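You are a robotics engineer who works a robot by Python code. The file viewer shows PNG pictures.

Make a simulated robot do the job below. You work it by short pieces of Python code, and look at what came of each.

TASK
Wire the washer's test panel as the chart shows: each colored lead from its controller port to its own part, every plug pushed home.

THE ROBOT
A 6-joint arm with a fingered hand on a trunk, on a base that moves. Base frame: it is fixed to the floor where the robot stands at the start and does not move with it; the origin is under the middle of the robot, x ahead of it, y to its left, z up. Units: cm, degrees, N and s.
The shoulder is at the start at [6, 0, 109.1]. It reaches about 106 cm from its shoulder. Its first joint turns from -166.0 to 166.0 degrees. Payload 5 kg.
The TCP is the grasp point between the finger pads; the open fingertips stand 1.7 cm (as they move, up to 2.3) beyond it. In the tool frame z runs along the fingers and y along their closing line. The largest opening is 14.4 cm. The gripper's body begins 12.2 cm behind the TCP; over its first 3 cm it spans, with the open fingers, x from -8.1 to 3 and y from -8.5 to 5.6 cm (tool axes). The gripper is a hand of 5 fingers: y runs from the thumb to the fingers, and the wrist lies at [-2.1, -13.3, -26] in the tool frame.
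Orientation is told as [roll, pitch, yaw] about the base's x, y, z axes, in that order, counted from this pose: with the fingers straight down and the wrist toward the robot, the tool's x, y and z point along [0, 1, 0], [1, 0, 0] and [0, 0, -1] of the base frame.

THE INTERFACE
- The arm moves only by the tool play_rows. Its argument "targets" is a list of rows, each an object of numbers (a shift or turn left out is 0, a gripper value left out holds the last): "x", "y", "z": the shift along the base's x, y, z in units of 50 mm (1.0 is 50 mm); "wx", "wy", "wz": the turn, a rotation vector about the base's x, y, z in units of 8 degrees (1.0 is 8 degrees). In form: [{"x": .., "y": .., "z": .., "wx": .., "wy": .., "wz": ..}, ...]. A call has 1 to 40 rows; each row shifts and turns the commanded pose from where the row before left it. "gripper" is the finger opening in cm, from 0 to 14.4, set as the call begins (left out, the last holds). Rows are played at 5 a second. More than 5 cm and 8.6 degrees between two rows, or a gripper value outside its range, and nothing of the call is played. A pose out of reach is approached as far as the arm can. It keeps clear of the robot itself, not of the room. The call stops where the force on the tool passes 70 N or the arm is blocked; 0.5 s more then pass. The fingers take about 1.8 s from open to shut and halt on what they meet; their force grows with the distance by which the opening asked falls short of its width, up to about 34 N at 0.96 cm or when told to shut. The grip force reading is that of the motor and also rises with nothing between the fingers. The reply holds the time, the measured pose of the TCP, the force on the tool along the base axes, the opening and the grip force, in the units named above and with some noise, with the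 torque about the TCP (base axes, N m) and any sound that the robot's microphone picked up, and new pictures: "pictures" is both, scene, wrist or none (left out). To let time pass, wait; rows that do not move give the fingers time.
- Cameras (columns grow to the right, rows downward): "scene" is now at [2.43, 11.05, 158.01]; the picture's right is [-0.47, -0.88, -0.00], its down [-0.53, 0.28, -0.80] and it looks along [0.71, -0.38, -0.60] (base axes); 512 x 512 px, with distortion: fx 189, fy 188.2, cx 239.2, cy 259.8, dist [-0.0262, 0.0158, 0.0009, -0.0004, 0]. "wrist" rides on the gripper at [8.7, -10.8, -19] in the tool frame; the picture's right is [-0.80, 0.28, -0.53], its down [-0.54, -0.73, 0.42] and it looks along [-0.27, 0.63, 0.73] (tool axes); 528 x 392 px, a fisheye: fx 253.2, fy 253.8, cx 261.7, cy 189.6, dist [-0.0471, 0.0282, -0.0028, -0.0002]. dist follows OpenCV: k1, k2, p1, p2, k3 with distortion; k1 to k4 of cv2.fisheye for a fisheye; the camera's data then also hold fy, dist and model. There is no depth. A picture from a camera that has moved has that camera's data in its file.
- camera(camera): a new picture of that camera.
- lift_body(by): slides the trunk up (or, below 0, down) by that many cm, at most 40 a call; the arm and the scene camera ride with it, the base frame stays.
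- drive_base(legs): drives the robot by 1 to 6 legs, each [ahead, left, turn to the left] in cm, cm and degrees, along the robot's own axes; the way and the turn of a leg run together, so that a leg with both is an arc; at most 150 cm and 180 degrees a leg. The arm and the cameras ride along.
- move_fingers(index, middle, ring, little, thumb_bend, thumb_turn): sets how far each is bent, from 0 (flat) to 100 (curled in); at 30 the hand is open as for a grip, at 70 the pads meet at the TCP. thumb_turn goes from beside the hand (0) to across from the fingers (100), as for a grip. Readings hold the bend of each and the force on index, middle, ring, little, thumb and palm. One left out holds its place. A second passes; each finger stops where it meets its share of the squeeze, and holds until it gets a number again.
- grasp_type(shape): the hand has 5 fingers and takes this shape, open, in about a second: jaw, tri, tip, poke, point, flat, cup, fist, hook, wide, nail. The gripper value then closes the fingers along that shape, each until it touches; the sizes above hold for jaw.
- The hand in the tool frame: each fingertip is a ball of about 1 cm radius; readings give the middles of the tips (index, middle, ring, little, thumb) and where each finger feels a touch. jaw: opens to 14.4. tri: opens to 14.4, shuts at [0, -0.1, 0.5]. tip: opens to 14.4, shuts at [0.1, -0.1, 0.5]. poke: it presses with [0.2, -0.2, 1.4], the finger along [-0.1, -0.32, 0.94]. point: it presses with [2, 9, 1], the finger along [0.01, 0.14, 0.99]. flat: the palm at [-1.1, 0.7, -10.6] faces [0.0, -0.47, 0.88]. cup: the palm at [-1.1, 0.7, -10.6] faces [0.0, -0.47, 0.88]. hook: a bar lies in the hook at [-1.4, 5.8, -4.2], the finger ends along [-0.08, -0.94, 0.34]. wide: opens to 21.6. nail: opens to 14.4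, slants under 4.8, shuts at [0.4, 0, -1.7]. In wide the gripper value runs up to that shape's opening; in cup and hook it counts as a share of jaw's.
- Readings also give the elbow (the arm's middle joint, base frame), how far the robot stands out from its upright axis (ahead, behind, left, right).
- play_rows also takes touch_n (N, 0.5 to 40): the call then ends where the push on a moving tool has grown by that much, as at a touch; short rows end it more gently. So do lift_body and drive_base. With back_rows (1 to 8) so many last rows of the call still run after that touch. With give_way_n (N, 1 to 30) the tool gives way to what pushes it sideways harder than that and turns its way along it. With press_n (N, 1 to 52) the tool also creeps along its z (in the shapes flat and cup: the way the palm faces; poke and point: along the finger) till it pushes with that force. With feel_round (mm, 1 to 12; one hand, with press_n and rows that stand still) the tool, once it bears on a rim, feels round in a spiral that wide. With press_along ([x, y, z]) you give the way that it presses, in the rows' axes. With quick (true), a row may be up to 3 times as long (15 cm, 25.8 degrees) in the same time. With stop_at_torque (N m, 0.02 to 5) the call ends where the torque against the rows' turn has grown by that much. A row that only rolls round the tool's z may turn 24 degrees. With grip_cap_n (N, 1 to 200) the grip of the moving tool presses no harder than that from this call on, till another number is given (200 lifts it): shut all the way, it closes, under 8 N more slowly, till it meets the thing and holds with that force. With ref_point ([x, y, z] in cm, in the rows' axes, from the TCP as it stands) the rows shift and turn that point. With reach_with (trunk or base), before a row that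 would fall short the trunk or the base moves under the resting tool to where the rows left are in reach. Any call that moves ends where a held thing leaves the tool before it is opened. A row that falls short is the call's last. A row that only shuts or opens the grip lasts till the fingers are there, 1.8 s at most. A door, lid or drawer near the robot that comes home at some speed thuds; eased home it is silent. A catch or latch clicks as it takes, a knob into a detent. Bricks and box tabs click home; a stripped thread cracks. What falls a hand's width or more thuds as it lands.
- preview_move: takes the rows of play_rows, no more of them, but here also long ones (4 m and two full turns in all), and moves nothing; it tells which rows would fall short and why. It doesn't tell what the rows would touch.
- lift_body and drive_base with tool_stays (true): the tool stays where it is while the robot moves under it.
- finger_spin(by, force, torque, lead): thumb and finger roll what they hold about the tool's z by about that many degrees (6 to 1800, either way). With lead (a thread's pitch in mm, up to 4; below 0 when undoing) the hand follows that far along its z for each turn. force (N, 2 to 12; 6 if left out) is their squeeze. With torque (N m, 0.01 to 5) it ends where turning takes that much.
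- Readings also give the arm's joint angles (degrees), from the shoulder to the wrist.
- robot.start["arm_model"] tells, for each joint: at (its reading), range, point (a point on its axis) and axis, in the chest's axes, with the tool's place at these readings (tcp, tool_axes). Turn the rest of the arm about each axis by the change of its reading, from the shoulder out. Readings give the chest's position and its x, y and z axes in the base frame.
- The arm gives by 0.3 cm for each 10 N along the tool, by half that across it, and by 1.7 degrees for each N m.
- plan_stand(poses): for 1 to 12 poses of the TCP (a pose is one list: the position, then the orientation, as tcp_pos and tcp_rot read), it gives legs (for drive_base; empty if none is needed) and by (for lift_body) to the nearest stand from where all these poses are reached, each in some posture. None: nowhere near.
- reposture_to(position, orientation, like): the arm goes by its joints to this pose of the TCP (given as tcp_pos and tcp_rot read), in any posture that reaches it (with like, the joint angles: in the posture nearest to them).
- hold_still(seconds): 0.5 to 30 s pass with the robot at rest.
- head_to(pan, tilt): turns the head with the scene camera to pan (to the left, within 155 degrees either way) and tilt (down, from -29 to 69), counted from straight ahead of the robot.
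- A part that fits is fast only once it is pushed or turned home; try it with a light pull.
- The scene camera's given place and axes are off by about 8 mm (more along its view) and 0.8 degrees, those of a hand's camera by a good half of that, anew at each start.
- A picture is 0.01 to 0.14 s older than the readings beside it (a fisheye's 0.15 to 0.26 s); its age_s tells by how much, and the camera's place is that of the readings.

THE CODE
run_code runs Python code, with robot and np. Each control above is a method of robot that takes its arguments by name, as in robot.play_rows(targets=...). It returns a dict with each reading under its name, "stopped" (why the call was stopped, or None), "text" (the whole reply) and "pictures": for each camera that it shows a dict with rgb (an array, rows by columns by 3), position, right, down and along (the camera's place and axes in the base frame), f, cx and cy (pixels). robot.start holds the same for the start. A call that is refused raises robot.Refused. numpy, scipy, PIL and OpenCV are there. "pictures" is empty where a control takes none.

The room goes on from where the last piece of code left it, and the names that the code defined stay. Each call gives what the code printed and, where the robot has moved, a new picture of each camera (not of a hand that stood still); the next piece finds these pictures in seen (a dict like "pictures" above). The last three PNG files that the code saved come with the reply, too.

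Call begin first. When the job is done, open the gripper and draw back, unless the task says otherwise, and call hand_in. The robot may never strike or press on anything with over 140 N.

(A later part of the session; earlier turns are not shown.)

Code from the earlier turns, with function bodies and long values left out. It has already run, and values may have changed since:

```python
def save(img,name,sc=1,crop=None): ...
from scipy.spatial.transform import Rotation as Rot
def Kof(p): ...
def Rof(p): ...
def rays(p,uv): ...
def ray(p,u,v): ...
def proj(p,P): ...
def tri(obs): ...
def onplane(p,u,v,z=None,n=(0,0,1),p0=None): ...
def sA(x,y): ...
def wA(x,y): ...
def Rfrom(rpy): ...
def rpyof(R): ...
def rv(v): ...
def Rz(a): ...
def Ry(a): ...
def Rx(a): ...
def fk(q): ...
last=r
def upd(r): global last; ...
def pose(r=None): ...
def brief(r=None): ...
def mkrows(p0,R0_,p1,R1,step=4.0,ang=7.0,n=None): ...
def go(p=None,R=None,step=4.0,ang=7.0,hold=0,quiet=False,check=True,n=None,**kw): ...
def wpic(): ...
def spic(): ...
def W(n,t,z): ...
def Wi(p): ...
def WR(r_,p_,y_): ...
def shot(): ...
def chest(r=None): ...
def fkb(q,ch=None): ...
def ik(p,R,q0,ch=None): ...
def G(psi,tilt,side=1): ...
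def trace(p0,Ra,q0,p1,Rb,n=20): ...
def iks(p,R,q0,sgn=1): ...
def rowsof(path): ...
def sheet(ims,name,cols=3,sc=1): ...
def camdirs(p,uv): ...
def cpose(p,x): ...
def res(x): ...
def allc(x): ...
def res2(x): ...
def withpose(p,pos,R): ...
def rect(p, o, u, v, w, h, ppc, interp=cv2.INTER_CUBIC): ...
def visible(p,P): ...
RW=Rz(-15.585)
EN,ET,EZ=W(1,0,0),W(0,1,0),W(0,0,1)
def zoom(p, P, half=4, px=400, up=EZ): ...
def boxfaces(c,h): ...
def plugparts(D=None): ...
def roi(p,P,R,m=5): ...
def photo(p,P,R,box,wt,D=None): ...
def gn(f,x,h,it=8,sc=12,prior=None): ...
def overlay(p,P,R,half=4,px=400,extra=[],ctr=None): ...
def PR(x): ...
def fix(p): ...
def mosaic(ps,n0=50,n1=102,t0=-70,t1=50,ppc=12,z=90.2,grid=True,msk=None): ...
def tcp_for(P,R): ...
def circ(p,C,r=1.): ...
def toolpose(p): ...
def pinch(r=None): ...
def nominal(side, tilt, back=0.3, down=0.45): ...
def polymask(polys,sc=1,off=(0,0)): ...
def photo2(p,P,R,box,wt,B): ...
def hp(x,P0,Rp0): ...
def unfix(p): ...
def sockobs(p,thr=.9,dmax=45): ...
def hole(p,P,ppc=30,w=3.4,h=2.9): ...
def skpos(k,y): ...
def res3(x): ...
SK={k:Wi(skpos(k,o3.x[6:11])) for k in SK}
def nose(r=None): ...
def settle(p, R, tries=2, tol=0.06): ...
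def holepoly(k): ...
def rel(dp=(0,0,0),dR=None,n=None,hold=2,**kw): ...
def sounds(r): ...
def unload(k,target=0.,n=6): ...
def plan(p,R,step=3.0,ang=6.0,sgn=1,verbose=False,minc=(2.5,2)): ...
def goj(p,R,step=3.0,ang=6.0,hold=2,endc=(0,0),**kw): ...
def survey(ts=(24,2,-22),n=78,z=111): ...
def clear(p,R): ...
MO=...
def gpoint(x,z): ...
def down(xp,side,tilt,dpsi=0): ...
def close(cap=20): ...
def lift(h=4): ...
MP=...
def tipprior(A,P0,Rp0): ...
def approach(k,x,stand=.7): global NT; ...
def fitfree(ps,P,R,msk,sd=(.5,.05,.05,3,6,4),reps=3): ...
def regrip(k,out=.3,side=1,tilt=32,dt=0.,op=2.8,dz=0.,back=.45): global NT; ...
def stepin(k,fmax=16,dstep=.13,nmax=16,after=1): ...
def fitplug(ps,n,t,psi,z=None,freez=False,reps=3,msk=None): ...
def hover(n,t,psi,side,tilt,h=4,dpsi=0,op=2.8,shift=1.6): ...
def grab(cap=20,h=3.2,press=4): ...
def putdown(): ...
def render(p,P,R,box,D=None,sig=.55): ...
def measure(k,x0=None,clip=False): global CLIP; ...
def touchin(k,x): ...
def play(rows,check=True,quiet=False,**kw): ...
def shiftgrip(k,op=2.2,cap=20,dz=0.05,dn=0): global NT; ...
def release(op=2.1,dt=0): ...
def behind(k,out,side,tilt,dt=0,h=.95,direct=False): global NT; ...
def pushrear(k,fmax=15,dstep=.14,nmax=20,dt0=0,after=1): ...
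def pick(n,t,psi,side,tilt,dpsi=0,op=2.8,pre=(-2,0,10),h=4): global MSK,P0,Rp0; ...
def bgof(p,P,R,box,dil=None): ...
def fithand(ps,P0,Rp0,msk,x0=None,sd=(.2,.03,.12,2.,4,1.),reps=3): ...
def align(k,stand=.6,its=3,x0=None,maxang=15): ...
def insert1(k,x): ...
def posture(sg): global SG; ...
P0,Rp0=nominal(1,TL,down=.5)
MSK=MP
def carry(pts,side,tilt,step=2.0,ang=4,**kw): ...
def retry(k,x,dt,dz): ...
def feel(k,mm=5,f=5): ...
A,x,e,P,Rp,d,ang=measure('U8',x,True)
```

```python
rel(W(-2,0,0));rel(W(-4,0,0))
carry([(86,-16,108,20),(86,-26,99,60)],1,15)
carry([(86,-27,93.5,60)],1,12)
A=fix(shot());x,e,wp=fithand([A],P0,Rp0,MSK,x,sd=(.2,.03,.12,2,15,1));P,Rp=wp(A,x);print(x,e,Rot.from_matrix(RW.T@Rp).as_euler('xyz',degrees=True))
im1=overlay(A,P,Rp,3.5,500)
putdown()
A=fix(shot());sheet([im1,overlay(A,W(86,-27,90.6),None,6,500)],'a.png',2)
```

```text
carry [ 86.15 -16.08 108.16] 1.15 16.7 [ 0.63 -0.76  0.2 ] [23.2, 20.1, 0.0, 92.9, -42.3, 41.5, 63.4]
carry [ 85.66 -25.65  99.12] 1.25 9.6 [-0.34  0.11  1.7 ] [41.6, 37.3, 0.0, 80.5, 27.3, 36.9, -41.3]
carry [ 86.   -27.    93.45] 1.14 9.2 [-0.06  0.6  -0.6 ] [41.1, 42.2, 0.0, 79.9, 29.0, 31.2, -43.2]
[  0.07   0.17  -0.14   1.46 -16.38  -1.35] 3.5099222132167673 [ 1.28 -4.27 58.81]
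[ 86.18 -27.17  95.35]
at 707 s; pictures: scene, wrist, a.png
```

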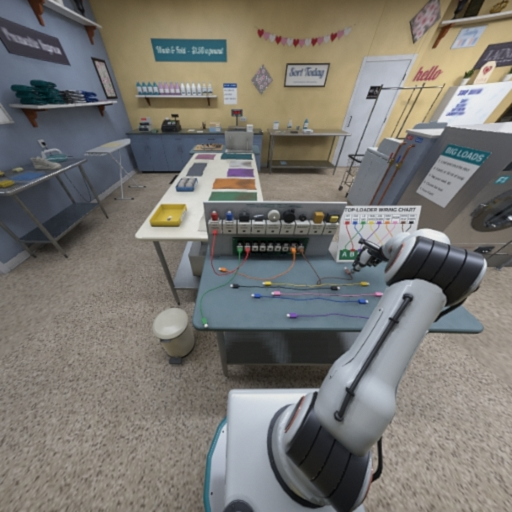

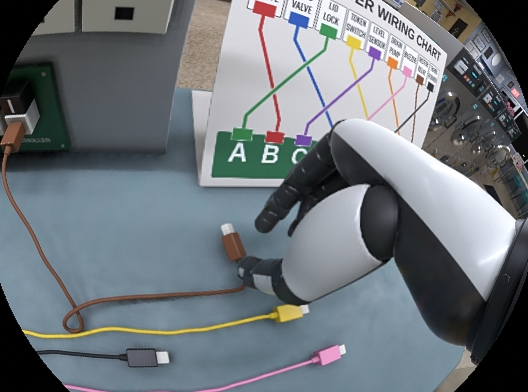

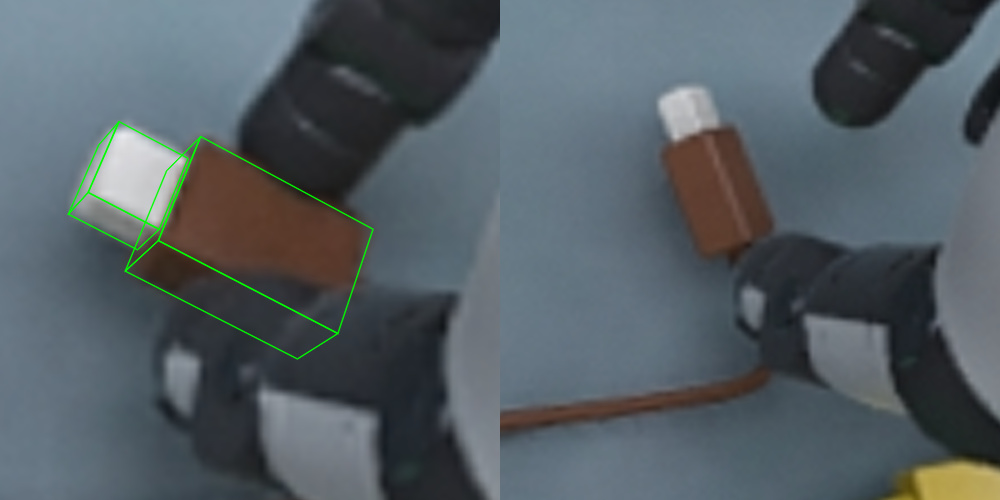

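```python
ps=[A]
for n,t,z,Rr in ((84,-30,99,WR(0,0,0)),(82,-24,99,G(20,30,1))):
    goj(W(n,t,z),Rr,quiet=True,hold=3);ps.append(fix(shot()))
print(Wi(onplane(A,232,245,z=90.8)))
Pc=onplane(A,232,245,z=90.8);res_=[]
for roll in (0,45,90,135):
    Rr=RW@Rz(15)@Rx(roll);xf,e=fitfree(ps,Pc,Rr,MO,sd=(1,1,1,30,20,20),reps=4);Pb,Rb=hp(xf,Pc,Rr);print(roll,e,Wi(Pb),Rot.from_matrix(RW.T@Rb).as_euler('xyz',degrees=True));res_.append((e,Pb,Rb))
e,Pb,Rb=min(res_,key=lambda a:a[0])
sheet([overlay(p,Pb,Rb,3,400) for p in ps]+[overlay(p,Pb,None,3,400) for p in ps],'a.png',3)
```

```text
hyb 0 0 15 clear [ 8.39 13.75] q1 [ 37.  24.   0. 107.   1.   3.  42.]
[ 87.6  -26.28  90.8 ]
0 7.159821928535522 [ 87.22 -26.04  91.47] [-5.57 -8.73 15.08]
45 7.511450052077072 [ 87.2  -26.13  91.52] [47.91 -9.63 13.88]
90 8.273793639965318 [ 87.31 -26.15  91.3 ] [91.48 -9.51 14.76]
135 7.874038064246468 [ 87.13 -26.06  91.73] [151.64 -10.01  13.31]
at 714 s; pictures: scene, wrist, a.png
```

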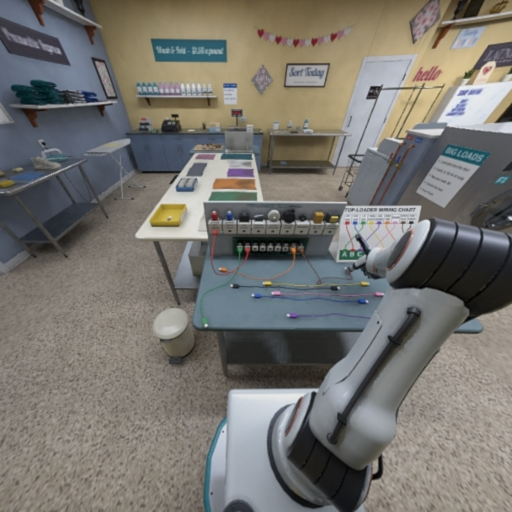

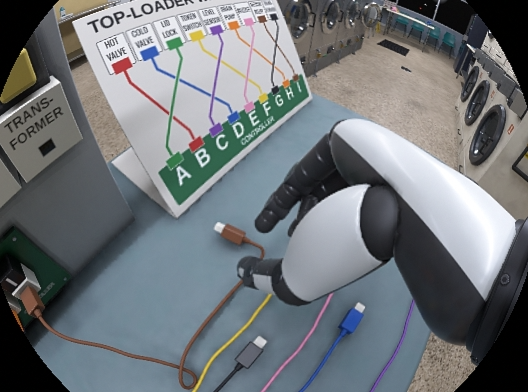

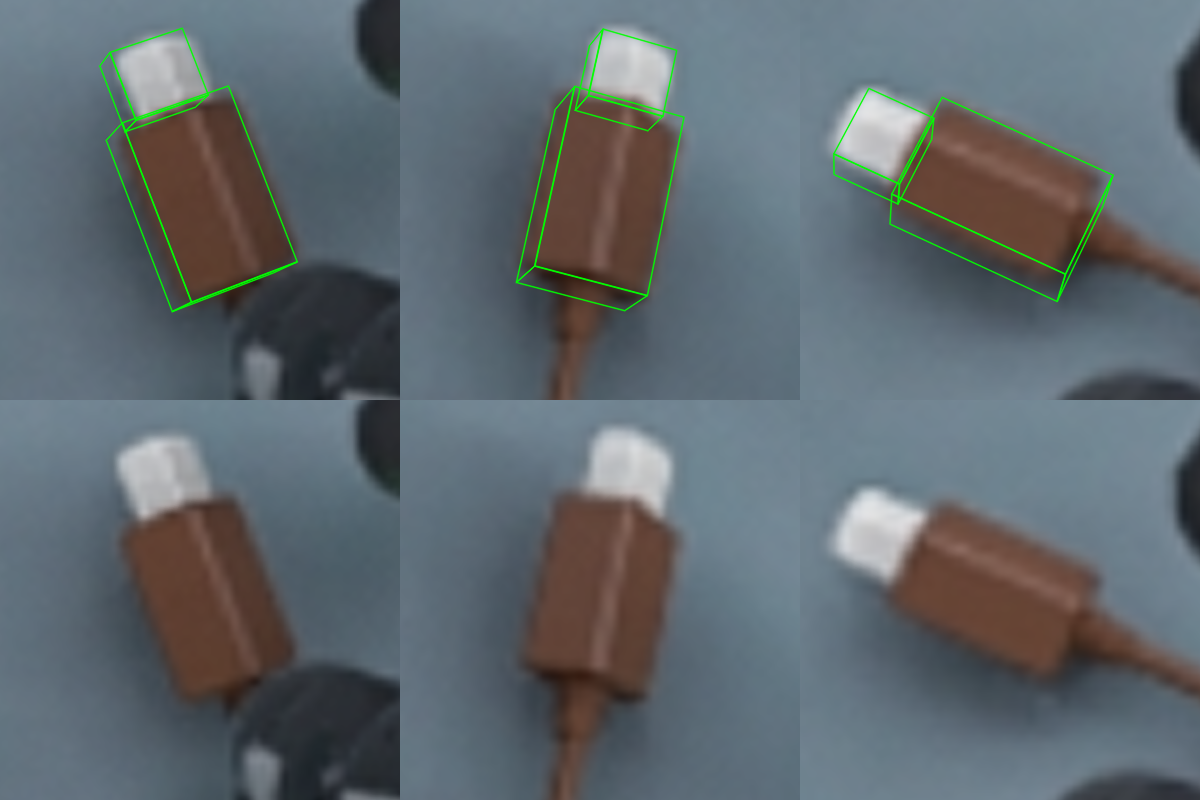

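```python
for n,t,z,Rr in ((84,-28,95,G(10,42,1)),(86,-26.5,94.5,RW@Rz(15)@Rx(20)@RW.T@G(0,35,1))):
    goj(W(n,t,z),Rr,quiet=True,hold=3);ps.append(fix(shot()));print(last['joint angles'])
Rr=RW@Rz(14)@Ry(-10)@Rx(47);Pc=W(87.2,-26.1,91.4)
xf,e=fitfree(ps,Pc,Rr,MO,sd=(1,1,1,10,20,20),reps=4);Pb,Rb=hp(xf,Pc,Rr);print(e,Wi(Pb),Rot.from_matrix(RW.T@Rb).as_euler('xyz',degrees=True))
sheet([overlay(p,Pb,Rb,3,360) for p in ps]+[overlay(p,Pb,None,3,360) for p in ps],'a.png',5)
```

```text
Traceback (most recent call last):
  File "code89", line 3, in <module>
    goj(W(n,t,z),Rr,quiet=True,hold=3);ps.append(fix(shot()));print(last['joint angles'])
    ~~~^^^^^^^^^^^^^^^^^^^^^^^^^^^^^^^
  File "code39", line 35, in goj
    path,c=plan(p,R,step,ang,SG)
           ~~~~^^^^^^^^^^^^^^^^^
  File "code39", line 6, in plan
    if q1 is None: raise RuntimeError('no ik')
                   ^^^^^^^^^^^^^^^^^^^^^^^^^^^
RuntimeError: no ik
at 714 s; pictures: none, as the robot has not moved
```

```python
def GR(psi,tilt,side,roll=0,pitch=0): return RW@Rz(psi)@Ry(pitch)@Rx(roll)@RW.T@G(0,tilt,side)
for psi,tilt,roll,pitch in ((10,42,0,0),(14,35,0,0),(14,42,20,-10),(14,35,20,-10),(14,30,20,-10),(25,40,20,-10),(14,45,-15,-10)):
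    Rr=GR(psi,tilt,1,roll,pitch);p=tcp_for(W(87,-26.2,91.9),Rr)
    print(psi,tilt,roll,iks(p,Rr,last['joint angles'],1),iks(p,Rr,last['joint angles'],-1),np.round(clear(p,Rr),1))
for psi,tilt,roll,pitch in ((14,45,20,-10),(14,35,20,-10),(14,45,0,0)):
    Rr=GR(psi,tilt,-1,roll,pitch);p=tcp_for(W(87,-26.2,91.9),Rr)
    print('side-1',psi,tilt,roll,iks(p,Rr,last['joint angles'],1),iks(p,Rr,last['joint angles'],-1),np.round(clear(p,Rr),1))
```

```text
10 42 0 None [ 36.03  37.09   0.   104.21  14.6  -17.48  52.75] [1.9 8.9]
14 35 0 [  35.83   36.84    0.    100.39 -157.56    8.04 -154.47] [ 35.83  36.83   0.   100.4   26.49  -8.06  29.54] [1.9 8.8]
14 42 20 [ 44.88  42.13   0.    95.34  89.77  25.02 -38.77] [ 44.89  42.13   0.    95.34 -77.57 -25.02 153.89] [-1.1  8.2]
14 35 20 [ 43.66  41.67   0.    91.71  65.01  22.12 -16.04] None [0.1 8.2]
14 30 20 [42.65 41.78  0.   88.72 45.22 22.85  0.85] [  42.65   41.78    0.     88.71 -123.23  -22.86 -167.6 ] [0.9 8.2]
25 40 20 [ 47.33  46.21   0.    86.41  65.87  35.69 -30.69] [ 47.34  46.21   0.    86.41 -95.84 -35.7  167.61] [-0.8  7.8]
14 45 -15 [  37.41   43.85    0.    110.48  163.76   55.76 -138.07] [ 37.42  43.84   0.   110.5   13.41 -55.78  71.57] [0.9 9.2]
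side-1 14 45 20 None None [-0.3  8.3]
side-1 14 35 20 None None [1.2 8.3]
side-1 14 45 0 None None [1.9 8.8]
at 714 s; pictures: none, as the robot has not moved
```

```python
Rg=GR(14,30,1,20,-10)
goj(tcp_for(W(86.5,-25.5,96.5),Rg),Rg,quiet=True,hold=3);ps.append(fix(shot()));print(last['joint angles'])
Rr=GR(14,30,1,20,-10);goj(tcp_for(W(86.5,-25.0,94.5),Rr),Rr,quiet=True,hold=3);ps.append(fix(shot()))
Rr=RW@Rz(14)@Ry(-10)@Rx(47);Pc=W(87.2,-26.1,91.4)
xf,e=fitfree(ps,Pc,Rr,MO,sd=(1,1,1,10,20,20),reps=4);Pb,Rb=hp(xf,Pc,Rr);print(e,Wi(Pb),Rot.from_matrix(RW.T@Rb).as_euler('xyz',degrees=True))
sheet([overlay(p,Pb,Rb,3,360) for p in ps]+[overlay(p,Pb,None,3,360) for p in ps],'a.png',5)
```

```text
hyb 0 0 6 clear [ 5.48 11.26] q1 [42. 36.  0. 90. 37. 26.  8.]
[42.3, 36.5, 0.0, 90.2, 36.1, 25.5, 9.2]
7.321478188757538 [ 87.23 -26.13  91.53] [47.59 -9.76 14.41]
at 718 s; pictures: scene, wrist, a.png
```

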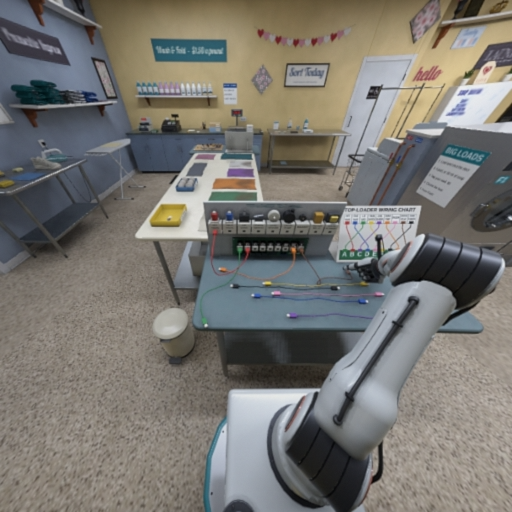

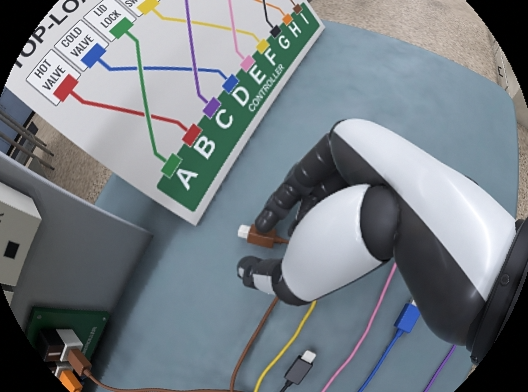

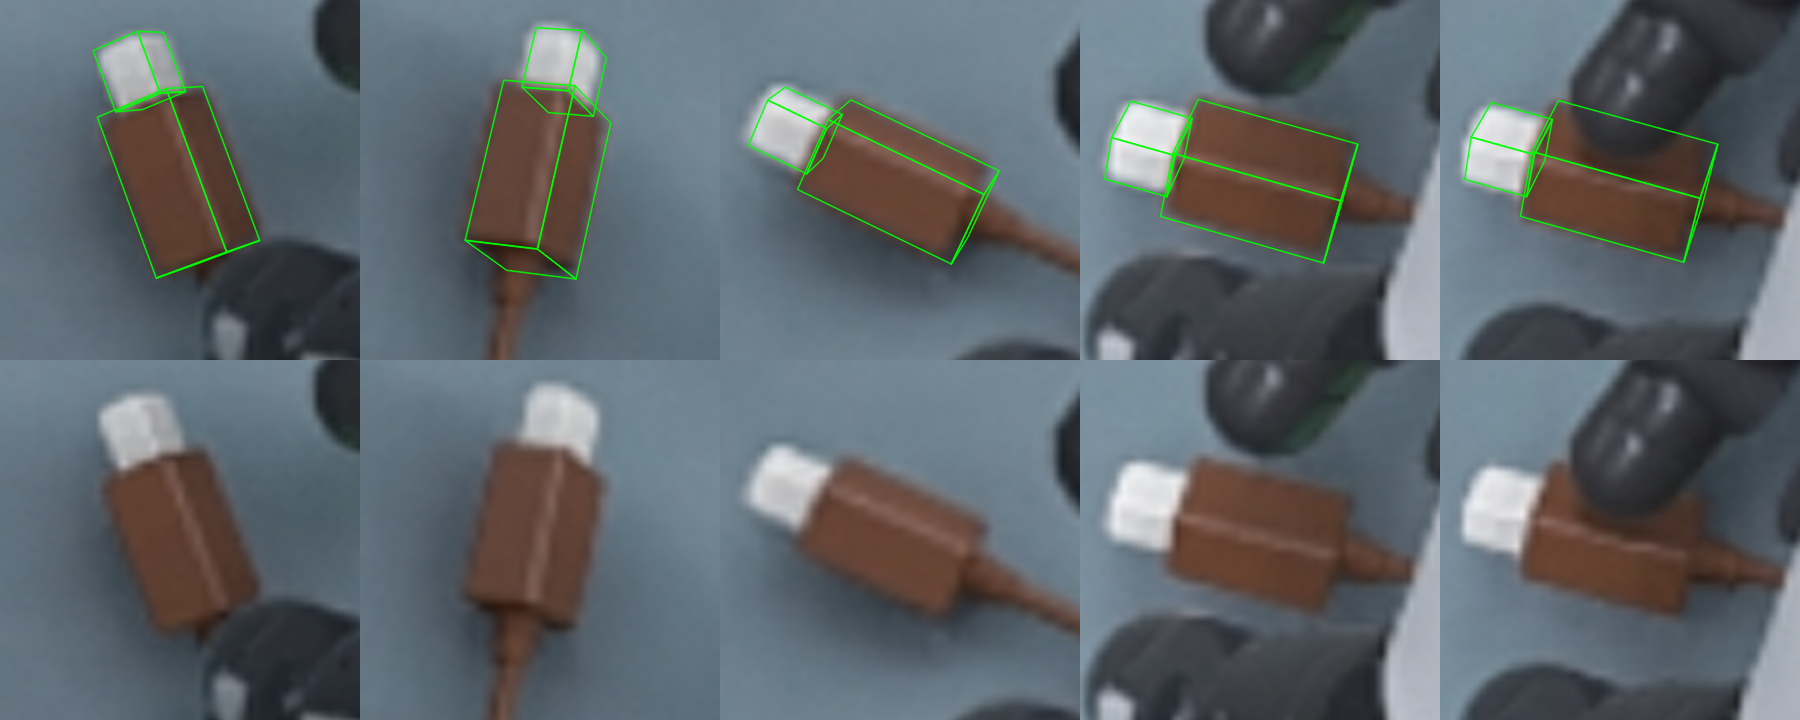

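```python
Rg=GR(14,28,1,23,-10);Fr=RW@Rz(14)@Ry(-10)@Rx(23)
tgt=Pb+Fr@np.array([0.0,.2,.25])
go(tcp_for(tgt+Fr[:,2]*2.4,Rg),Rg,step=1,ang=3,hold=3,quiet=True)
rel(tgt+Fr[:,2]*2.2-W(*pinch()))
r=play(mkrows(np.zeros(3),np.eye(3),tgt-W(*pinch()),np.eye(3),n=14)+[{}],check=False,quiet=True,touch_n=2.5);r=upd(robot.hold_still(seconds=.5));brief()
print(Fr.T@(W(*pinch())-Pb))
A=fix(shot());im1=overlay(A,Pb,None,3.5,500)
close(20);A=fix(shot());im2=overlay(A,Pb,None,3.5,500)
lift(2.4);A=fix(shot());im3=overlay(A,toolpose(A)[0],None,3.5,500)
sheet([im1,im2,im3],'a.png',3)
```

```text
t 723.2 pos [76.8, -48.9, 92.56] rot [38.7, 22.6, -87.3] F [0.24, 0.08, 0.17] M [0.01, 0.01, 0.01] w 2.59 gf 0.0 ff [0.3, 0.0, 0.0, 0.0, 0.1, 0.1] q [42.7, 43.1, 0.0, 84.4, 33.3, 29.0, 9.3] 
   >> touch: [[-0.61, 2.56, 1.6], -, -, -, -]
[0.24 0.24 0.71]
closed [ 87.35 -26.16  92.33] 0.08 [8.7, 0.0, 0.1, 0.0, 8.8, 0.2] [[-0.4, 1.0, 1.48], None, None, None, [-0.18, -0.53, 0.76]] [ 0.1  -0.09  0.77]
lifted [ 87.16 -26.1   94.7 ] 0.06 [8.9, 0.0, 0.0, 0.0, 7.8, 0.1] [[-0.31, 1.11, 1.61], None, None, None, [-0.15, -0.46, 0.77]] [0.15, 0.94, 0.58] [0.06, -1.22, 0.43] None
at 728 s; pictures: scene, wrist, a.png
```

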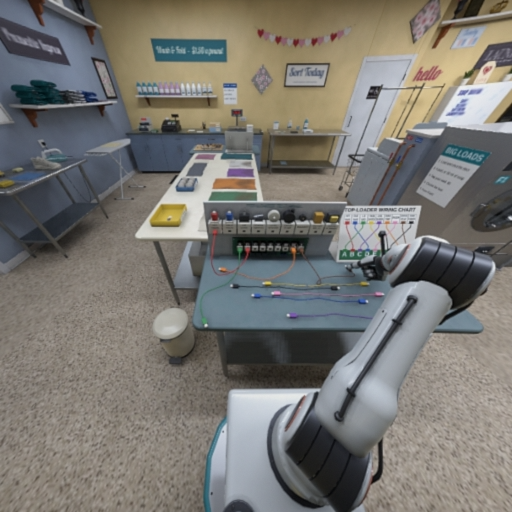

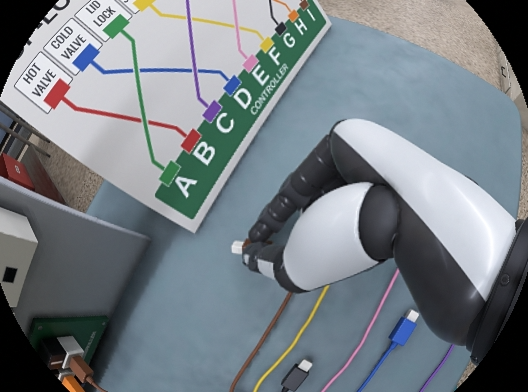

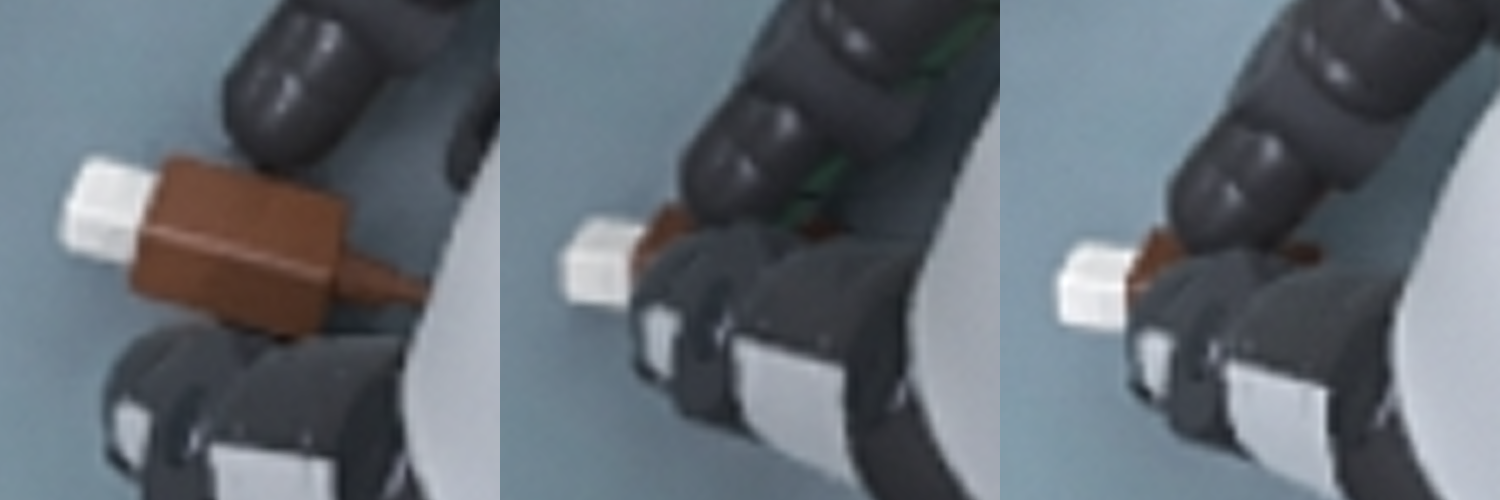

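```python
for n,t,z,psi,roll in ((86,-33,96,-10,23),(86,-38,95,-30,23)):
    Rr=GR(psi,22,1,roll,-5);p=tcp_for(W(n,t,z),Rr);print(iks(p,Rr,last['joint angles'],1))
    r=goj(p,Rr,step=1,ang=3,quiet=True,hold=3);brief();print(pinch(),Wi(r['mean force']) if 'mean force' in r else None)
    if r['stopped']: break
A=fix(shot());save(A['rgb'],'a.png',1.5);save(spic()['rgb'],'b.png',6,(270,220,400,320))
```

```text
[ 40.58  42.96   0.    74.07 -14.91  41.35  64.37]
t 730.3 pos [73.61, -55.08, 96.12] rot [27.2, 22.7, -113.3] F [-0.4, 0.04, -0.04] M [-0.01, -0.01, -0.02] w 0.13 gf 9.0 ff [8.5, 0.1, 0.1, 0.1, 7.5, 0.1] q [40.5, 43.2, 0.0, 73.9, -15.2, 41.1, 64.6] 
   >> touch: [[-0.35, 1.0, 1.67], -, -, -, [-0.2, -0.52, 0.73]]
[ 85.98 -33.08  95.81] [-0.4  -0.07 -0.04]
[ 39.62  47.98   0.    66.88 -30.61  48.3   91.58]
t 732.4 pos [72.29, -59.84, 95.44] rot [27.7, 22.6, -134.0] F [-0.2, -0.09, -0.07] M [0.02, 0.0, -0.01] w 0.28 gf 9.1 ff [9.3, 0.0, 0.0, 0.0, 8.8, 0.0] q [39.5, 47.9, 0.0, 67.2, -31.3, 47.9, 93.0] 
   >> touch: [[-0.3, 1.1, 1.66], -, -, -, [-0.12, -0.53, 0.88]]
[ 86.04 -38.13  95.13] [-0.17 -0.14 -0.07]
at 733 s; pictures: scene, wrist, a.png, b.png
```

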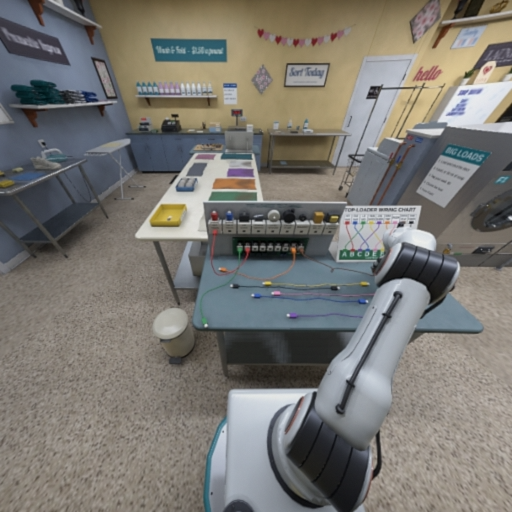

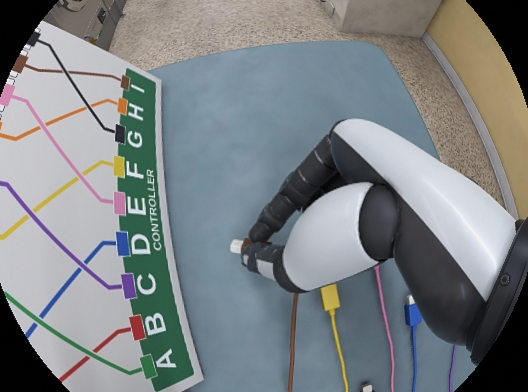

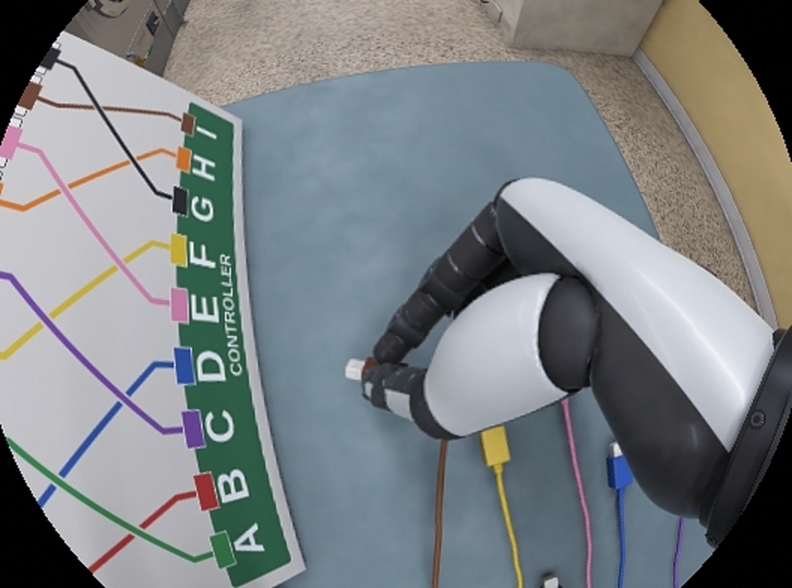

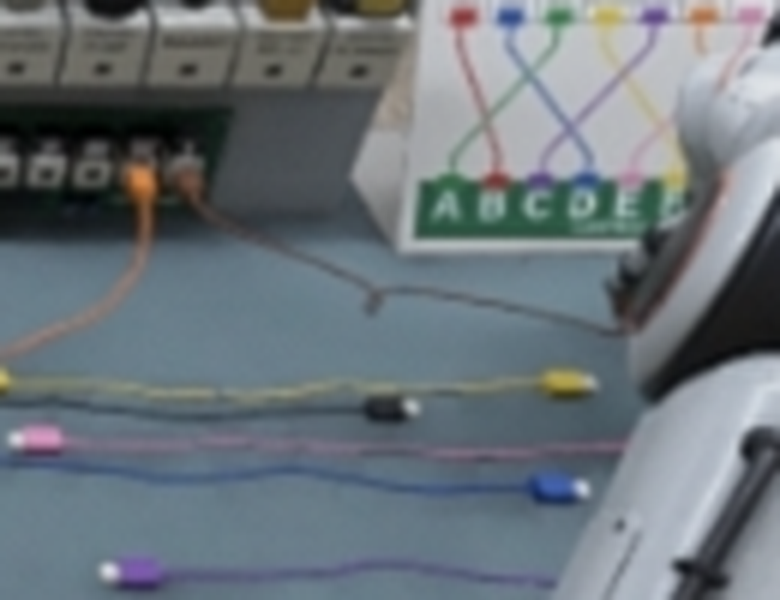

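```python
for i in range(5):
    r=rel(W(-.1,-.9,-.4),hold=3);F=Wi(r['mean force']);print(pinch(),F,r['finger forces'][0])
    if np.linalg.norm(F)>1.4 or r['stopped'] or r['finger forces'][0]<2: break
im1=spic()['rgb'][220:320,270:400]
r=upd(robot.play_rows(targets=[{}]*5,gripper=3.5));print(sounds(r));rel([0,0,5]);rel(W(-4,8,8))
goj(W(78,-30,108),WR(0,10,0),quiet=True);A=fix(shot())
sheet([im1,spic()['rgb'][220:320,270:400]],'b.png',2,5)
```

```text
[ 85.91 -38.87  94.72] [ 0.15 -0.09  0.32] 9.2
[ 85.83 -39.87  94.21] [ 0.09 -0.11 -0.51] 9.0
[ 85.6  -40.67  93.91] [ 0.32  0.43 -0.33] 8.7
[ 85.69 -41.63  93.46] [0.17 0.8  0.28] 8.5
[ 85.66 -42.59  93.08] [0.1  1.5  0.08] 18.5
[]
at 751 s; pictures: scene, wrist, b.png
```

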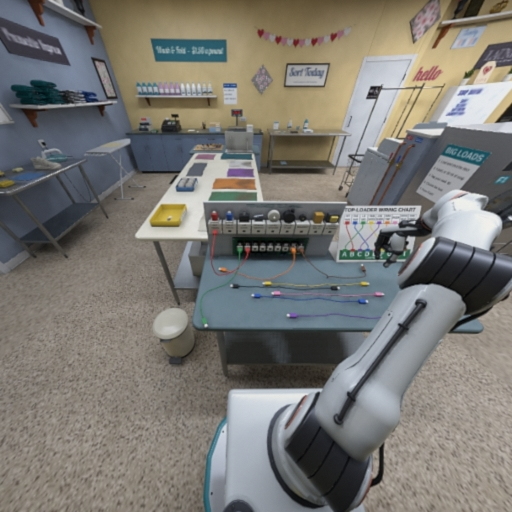

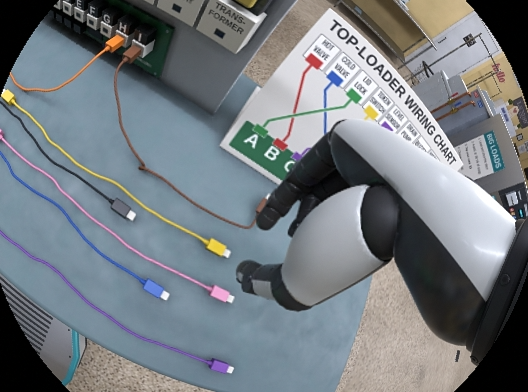

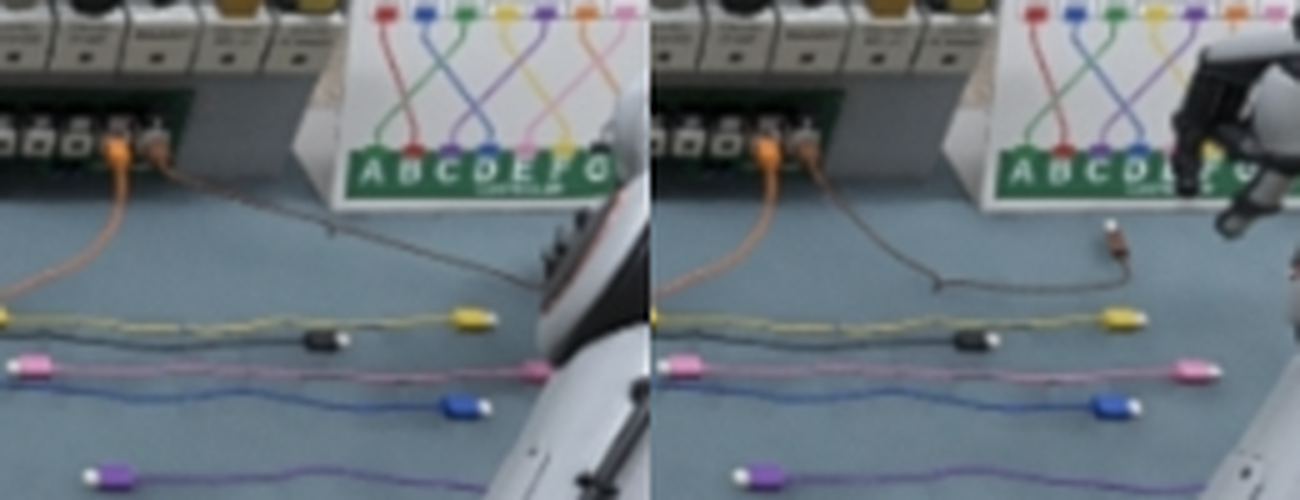

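```python
ps=[]
for n,t,z,Rr in ((85,-38,99,WR(0,0,0)),(83,-33,98,G(20,25,1))):
    goj(W(n,t,z),Rr,quiet=True,hold=3);ps.append(fix(shot()))
save(mosaic(ps,n0=75,n1=100,t0=-45,t1=2,ppc=25,z=90.6,msk=MO),'a.png')
sheet([p['rgb'] for p in ps],'b.png',2,1.4)
```

```text
at 757 s; pictures: scene, wrist, a.png, b.png
```

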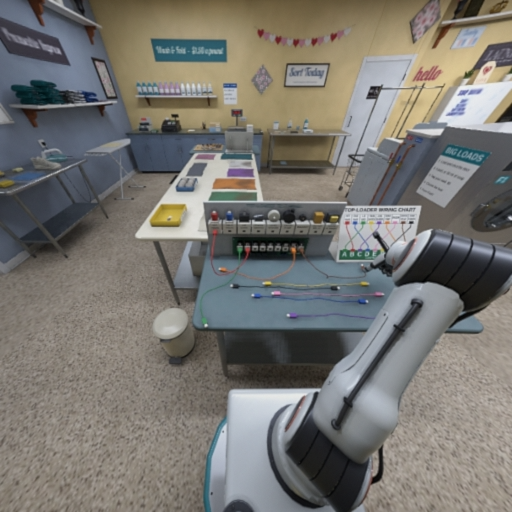

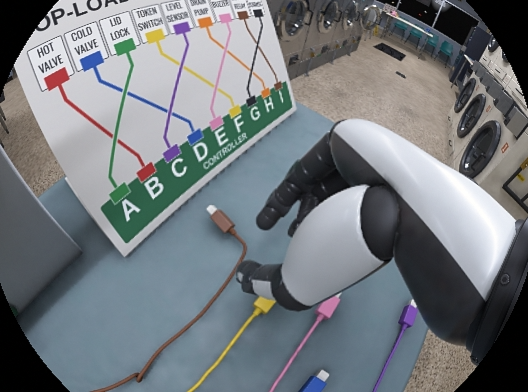

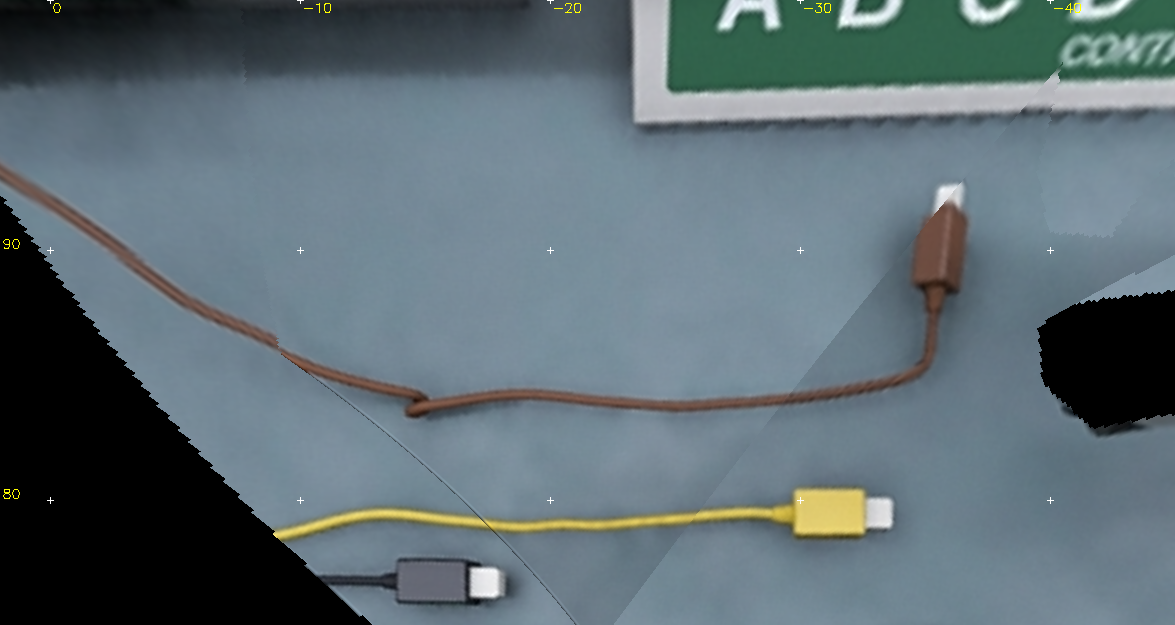

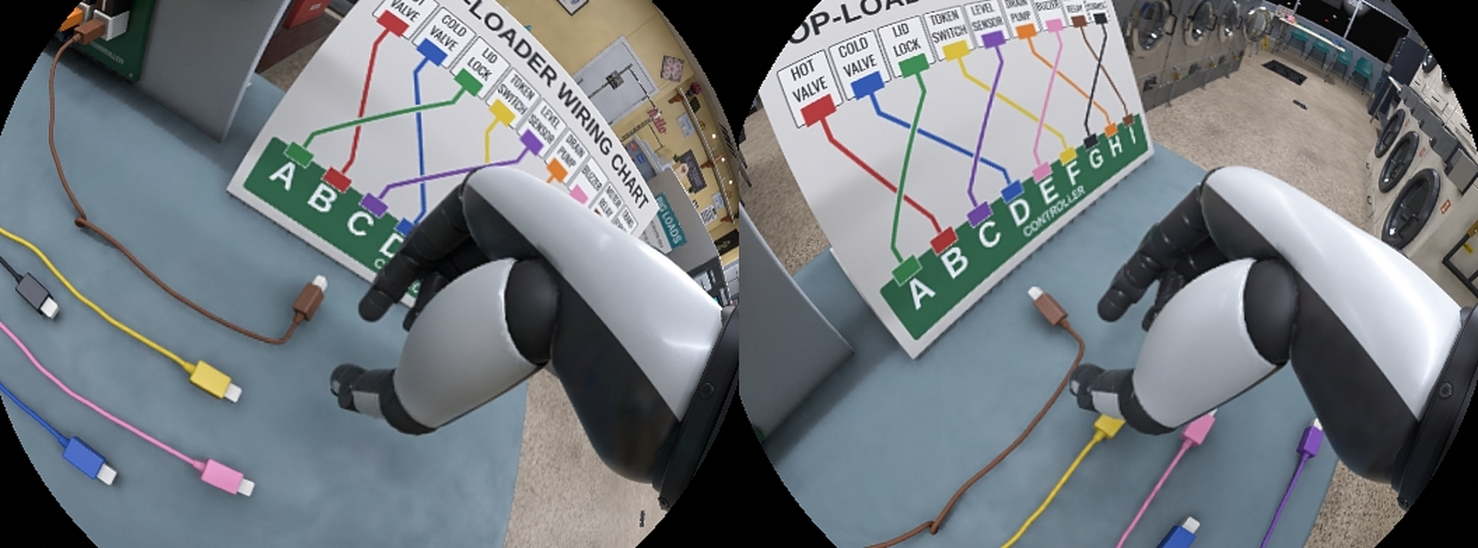

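```python
X,e=tri([(ps[0],310/1.4,302/1.4),(ps[1],(1050-739)/1.4,308/1.4)]);print(Wi(X),e)
Rr=RW@Rz(-5)@Ry(-15)@Rx(47)
xf,e=fitfree(ps,X,Rr,MO,sd=(1,1,1,10,20,20),reps=4);Pb,Rb=hp(xf,X,Rr);eu=Rot.from_matrix(RW.T@Rb).as_euler('xyz',degrees=True);print(e,Wi(Pb),eu)
Rg=GR(eu[2],15,1,20,eu[1]);print(iks(tcp_for(Pb,Rg),Rg,last['joint angles']))
goj(tcp_for(Pb+W(-.5,0,4),Rg),Rg,quiet=True,hold=3);ps.append(fix(shot()))
xf,e=fitfree(ps,Pb,Rb,MO,sd=(1,1,1,10,20,20),reps=4);Pb,Rb=hp(xf,Pb,Rb);eu=Rot.from_matrix(RW.T@Rb).as_euler('xyz',degrees=True);print(e,Wi(Pb),eu)
sheet([overlay(p,Pb,Rb,3,400) for p in ps]+[overlay(p,Pb,None,3,400) for p in ps],'a.png',3)
```

```text
[ 89.71 -35.62  91.  ] [0.7040155277801303, 0.6958213880214483]
6.863136405733185 [ 89.52 -35.44  91.24] [57.45 -9.6  -4.92]
[ 40.27  54.95   0.    59.8  -15.6   43.48  55.87]
7.928756469305448 [ 89.5  -35.38  91.31] [ 59.43 -10.01  -4.22]
at 759 s; pictures: scene, wrist, a.png
```

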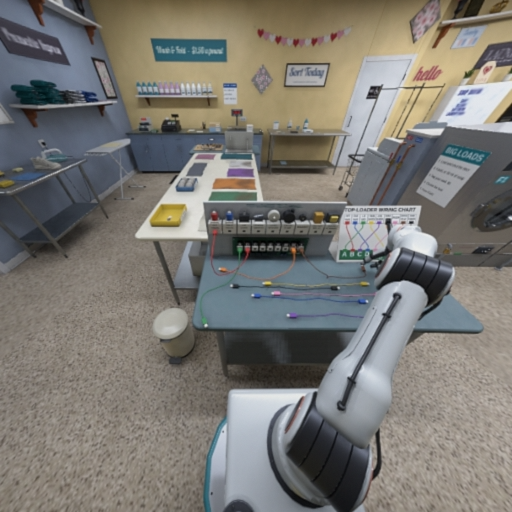

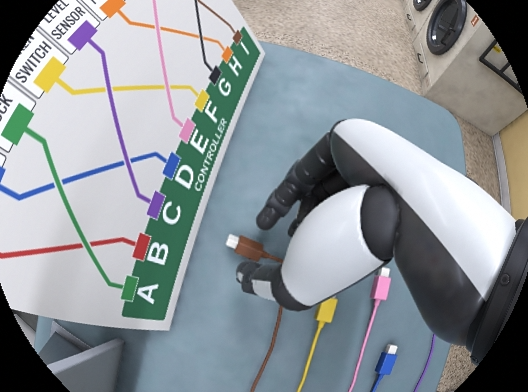

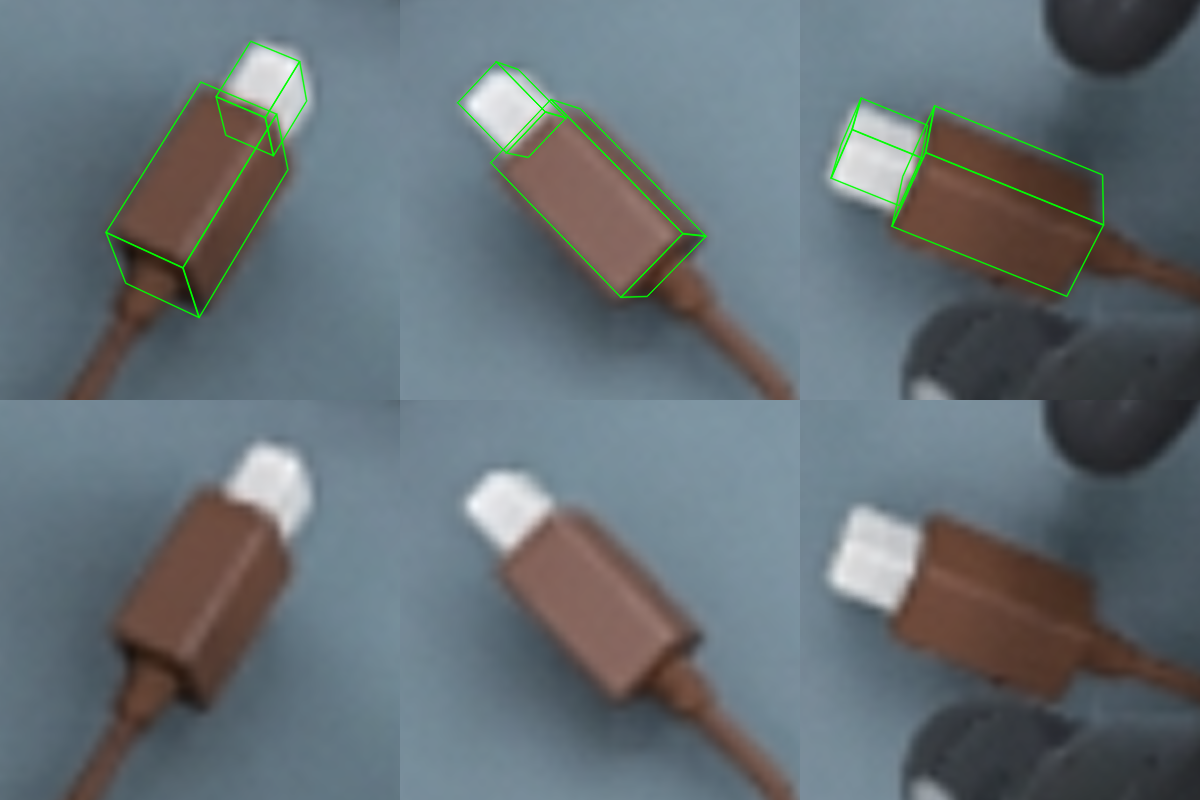

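```python
for tilt in (35,42):
  for P_,roll in (((89.2,-35.4,91.5),0),((86,-30,100),0),((84,-22,106),30),((84,-14,109),60),((86,-7.1,109.4),90),((95,-7.1,109.4),90)):
    Rr=GR(0,tilt,1,roll);p=tcp_for(W(*P_),Rr);q=iks(p,Rr,last['joint angles'],1)
    print(tilt,P_,roll,q,np.round(clear(p,Rr),1),None if q is None else Wi(fkb(q)[2][5]).round())
```

```text
35 (89.2, -35.4, 91.5) 0 [ 36.81  45.8    0.    84.89 -87.8   14.71 140.79] [1.5 6.9] [ 72. -22. 112.]
35 (86, -30, 100) 0 [ 34.25  30.24   0.    97.51 -76.97  17.65 129.79] [10.  12.5] [ 69. -17. 120.]
35 (84, -22, 106) 30 [38.73 24.13  0.   91.54  1.78 41.7  52.86] [14.8 12.7] [ 67. -21. 130.]
35 (84, -14, 109) 60 [42.02 28.24  0.   84.88 15.42 71.27 40.27] [16.1 12.7] [ 67. -25. 131.]
35 (86, -7.1, 109.4) 90 [42.51 38.08  0.   81.23 26.71 92.65 34.76] [13.5 10.7] [ 69. -28. 123.]
35 (95, -7.1, 109.4) 90 [37.58 50.49  0.   60.03 25.96 94.59 43.91] [13.5  1.7] [ 78. -28. 123.]
42 (89.2, -35.4, 91.5) 0 [  38.13   45.53    0.     89.27 -134.67   13.84 -168.71] [1.5 6.9] [ 70. -22. 110.]
42 (86, -30, 100) 0 None [10.  14.8] None
42 (84, -22, 106) 30 [39.34 21.5   0.   98.26 11.98 31.47 52.38] [14.1 12.7] [ 65. -20. 128.]
42 (84, -14, 109) 60 [42.13 24.12  0.   92.68 23.28 61.92 42.9 ] [15.4 12.7] [ 65. -23. 130.]
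42 (86, -7.1, 109.4) 90 [42.42 33.17  0.   89.29 33.57 83.92 39.01] [13.5 10.7] [ 67. -25. 123.]
42 (95, -7.1, 109.4) 90 [37.27 44.34  0.   70.67 32.94 84.15 48.14] [13.5  1.7] [ 76. -25. 123.]
at 759 s; pictures: none, as the robot has not moved
```

```python
RF=np.eye(3)
def hq(x,P0,Rp0):
    a,b=hp(x,P0,Rp0);return a,b@RF
SD=(.2,.03,.12,2.,10,1.)
def fithand(ps,P0,Rp0,msk,x0=None,sd=None,reps=3):
    sd=sd or (SD if msk is MP else (.2,.03,.12,2.,4,1.))
    pr=np.mean([tipprior(p,P0,Rp0) for p in ps],0)
    x=pr.copy() if x0 is None else np.array(x0,float)
    def wp(p,x):
        tp,tR=toolpose(p);a,b=hq(x,P0,Rp0);return tp+tR@a,tR@b
    for rep in range(reps):
        Bx=[roi(p,*wp(p,x),m=6) for p in ps];Wt=[(msk[b[1]:b[3],b[0]:b[2]]>200)/np.sqrt(len(ps)) for b in Bx];Bg=[bgof(p,*wp(p,x),b,2 if rep<reps-1 else 1) for p,b in zip(ps,Bx)]
        x,e=gn(lambda x:np.concatenate([photo2(p,*wp(p,x),b,w,g) for p,b,w,g in zip(ps,Bx,Wt,Bg)]),x,[.04,.04,.04,2,2,2],6,sc=12/np.sqrt(len(ps)),prior=(pr,sd))
    return x,e,wp
xp=np.r_[Wi(Pb),-3.];TL=33
r=upd(robot.play_rows(targets=[{}]*3,gripper=3.0))
R=G(xp[3],TL,1);goj(tcp_for(gpoint(xp,94.5),R),R,quiet=True);print(last['joint angles'])
BACK=.2;down(xp,1,TL);BACK=.3
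A=fix(shot());im1=overlay(A,Pb,Rb,3.5,500)
A=grab(press=3);im2=overlay(A,toolpose(A)[0],None,3.5,500)
RF=Rx(-90);P0,Rp0=nominal(1,TL,back=.2,down=.2);MSK=MP
x,e,wp=fithand([A],P0,Rp0,MSK,sd=(.3,.03,.3,10,15,3));print(x,e)
sheet([im1,im2,overlay(A,*wp(A,x),3.5,500)],'a.png',3)
```

```text
lin 0 0 9 clear [4.27 8.47] q1 [ 35.  43.   0.  83. -71.  21. 122.]
[35.2, 43.4, 0.0, 83.2, -71.2, 21.2, 122.6]
down [ 89.17 -35.46  91.41] want [ 89.3  -35.37  91.2 ] F [ 0.19 -0.01  1.65] [0.02, 0.01, -0.02] [0.1, 0.0, 0.0, 0.0, 1.2, 0.0] [-0.05, 2.45, 0.58] [0.03, -2.58, 0.46]
closed [ 89.11 -35.47  91.34] 0.92 [9.8, 0.1, 0.0, 0.1, 10.7, 0.0] [[0.17, 0.55, 0.68], None, None, None, [0.06, -0.84, 0.35]] [0.08 0.67 2.61]
lifted [ 89.16 -35.49  94.52] 0.92 [9.4, 0.0, 0.0, 0.1, 9.4, 0.0] [[0.13, 0.56, 0.72], None, None, None, [0.2, -0.79, 0.34]] [0.08, 1.43, 0.65] [0.17, -1.75, 0.43] None
[ 0.3   0.02 -0.05 -5.18 -7.2  -3.72] 5.62983107776537
at 774 s; pictures: scene, wrist, a.png
```

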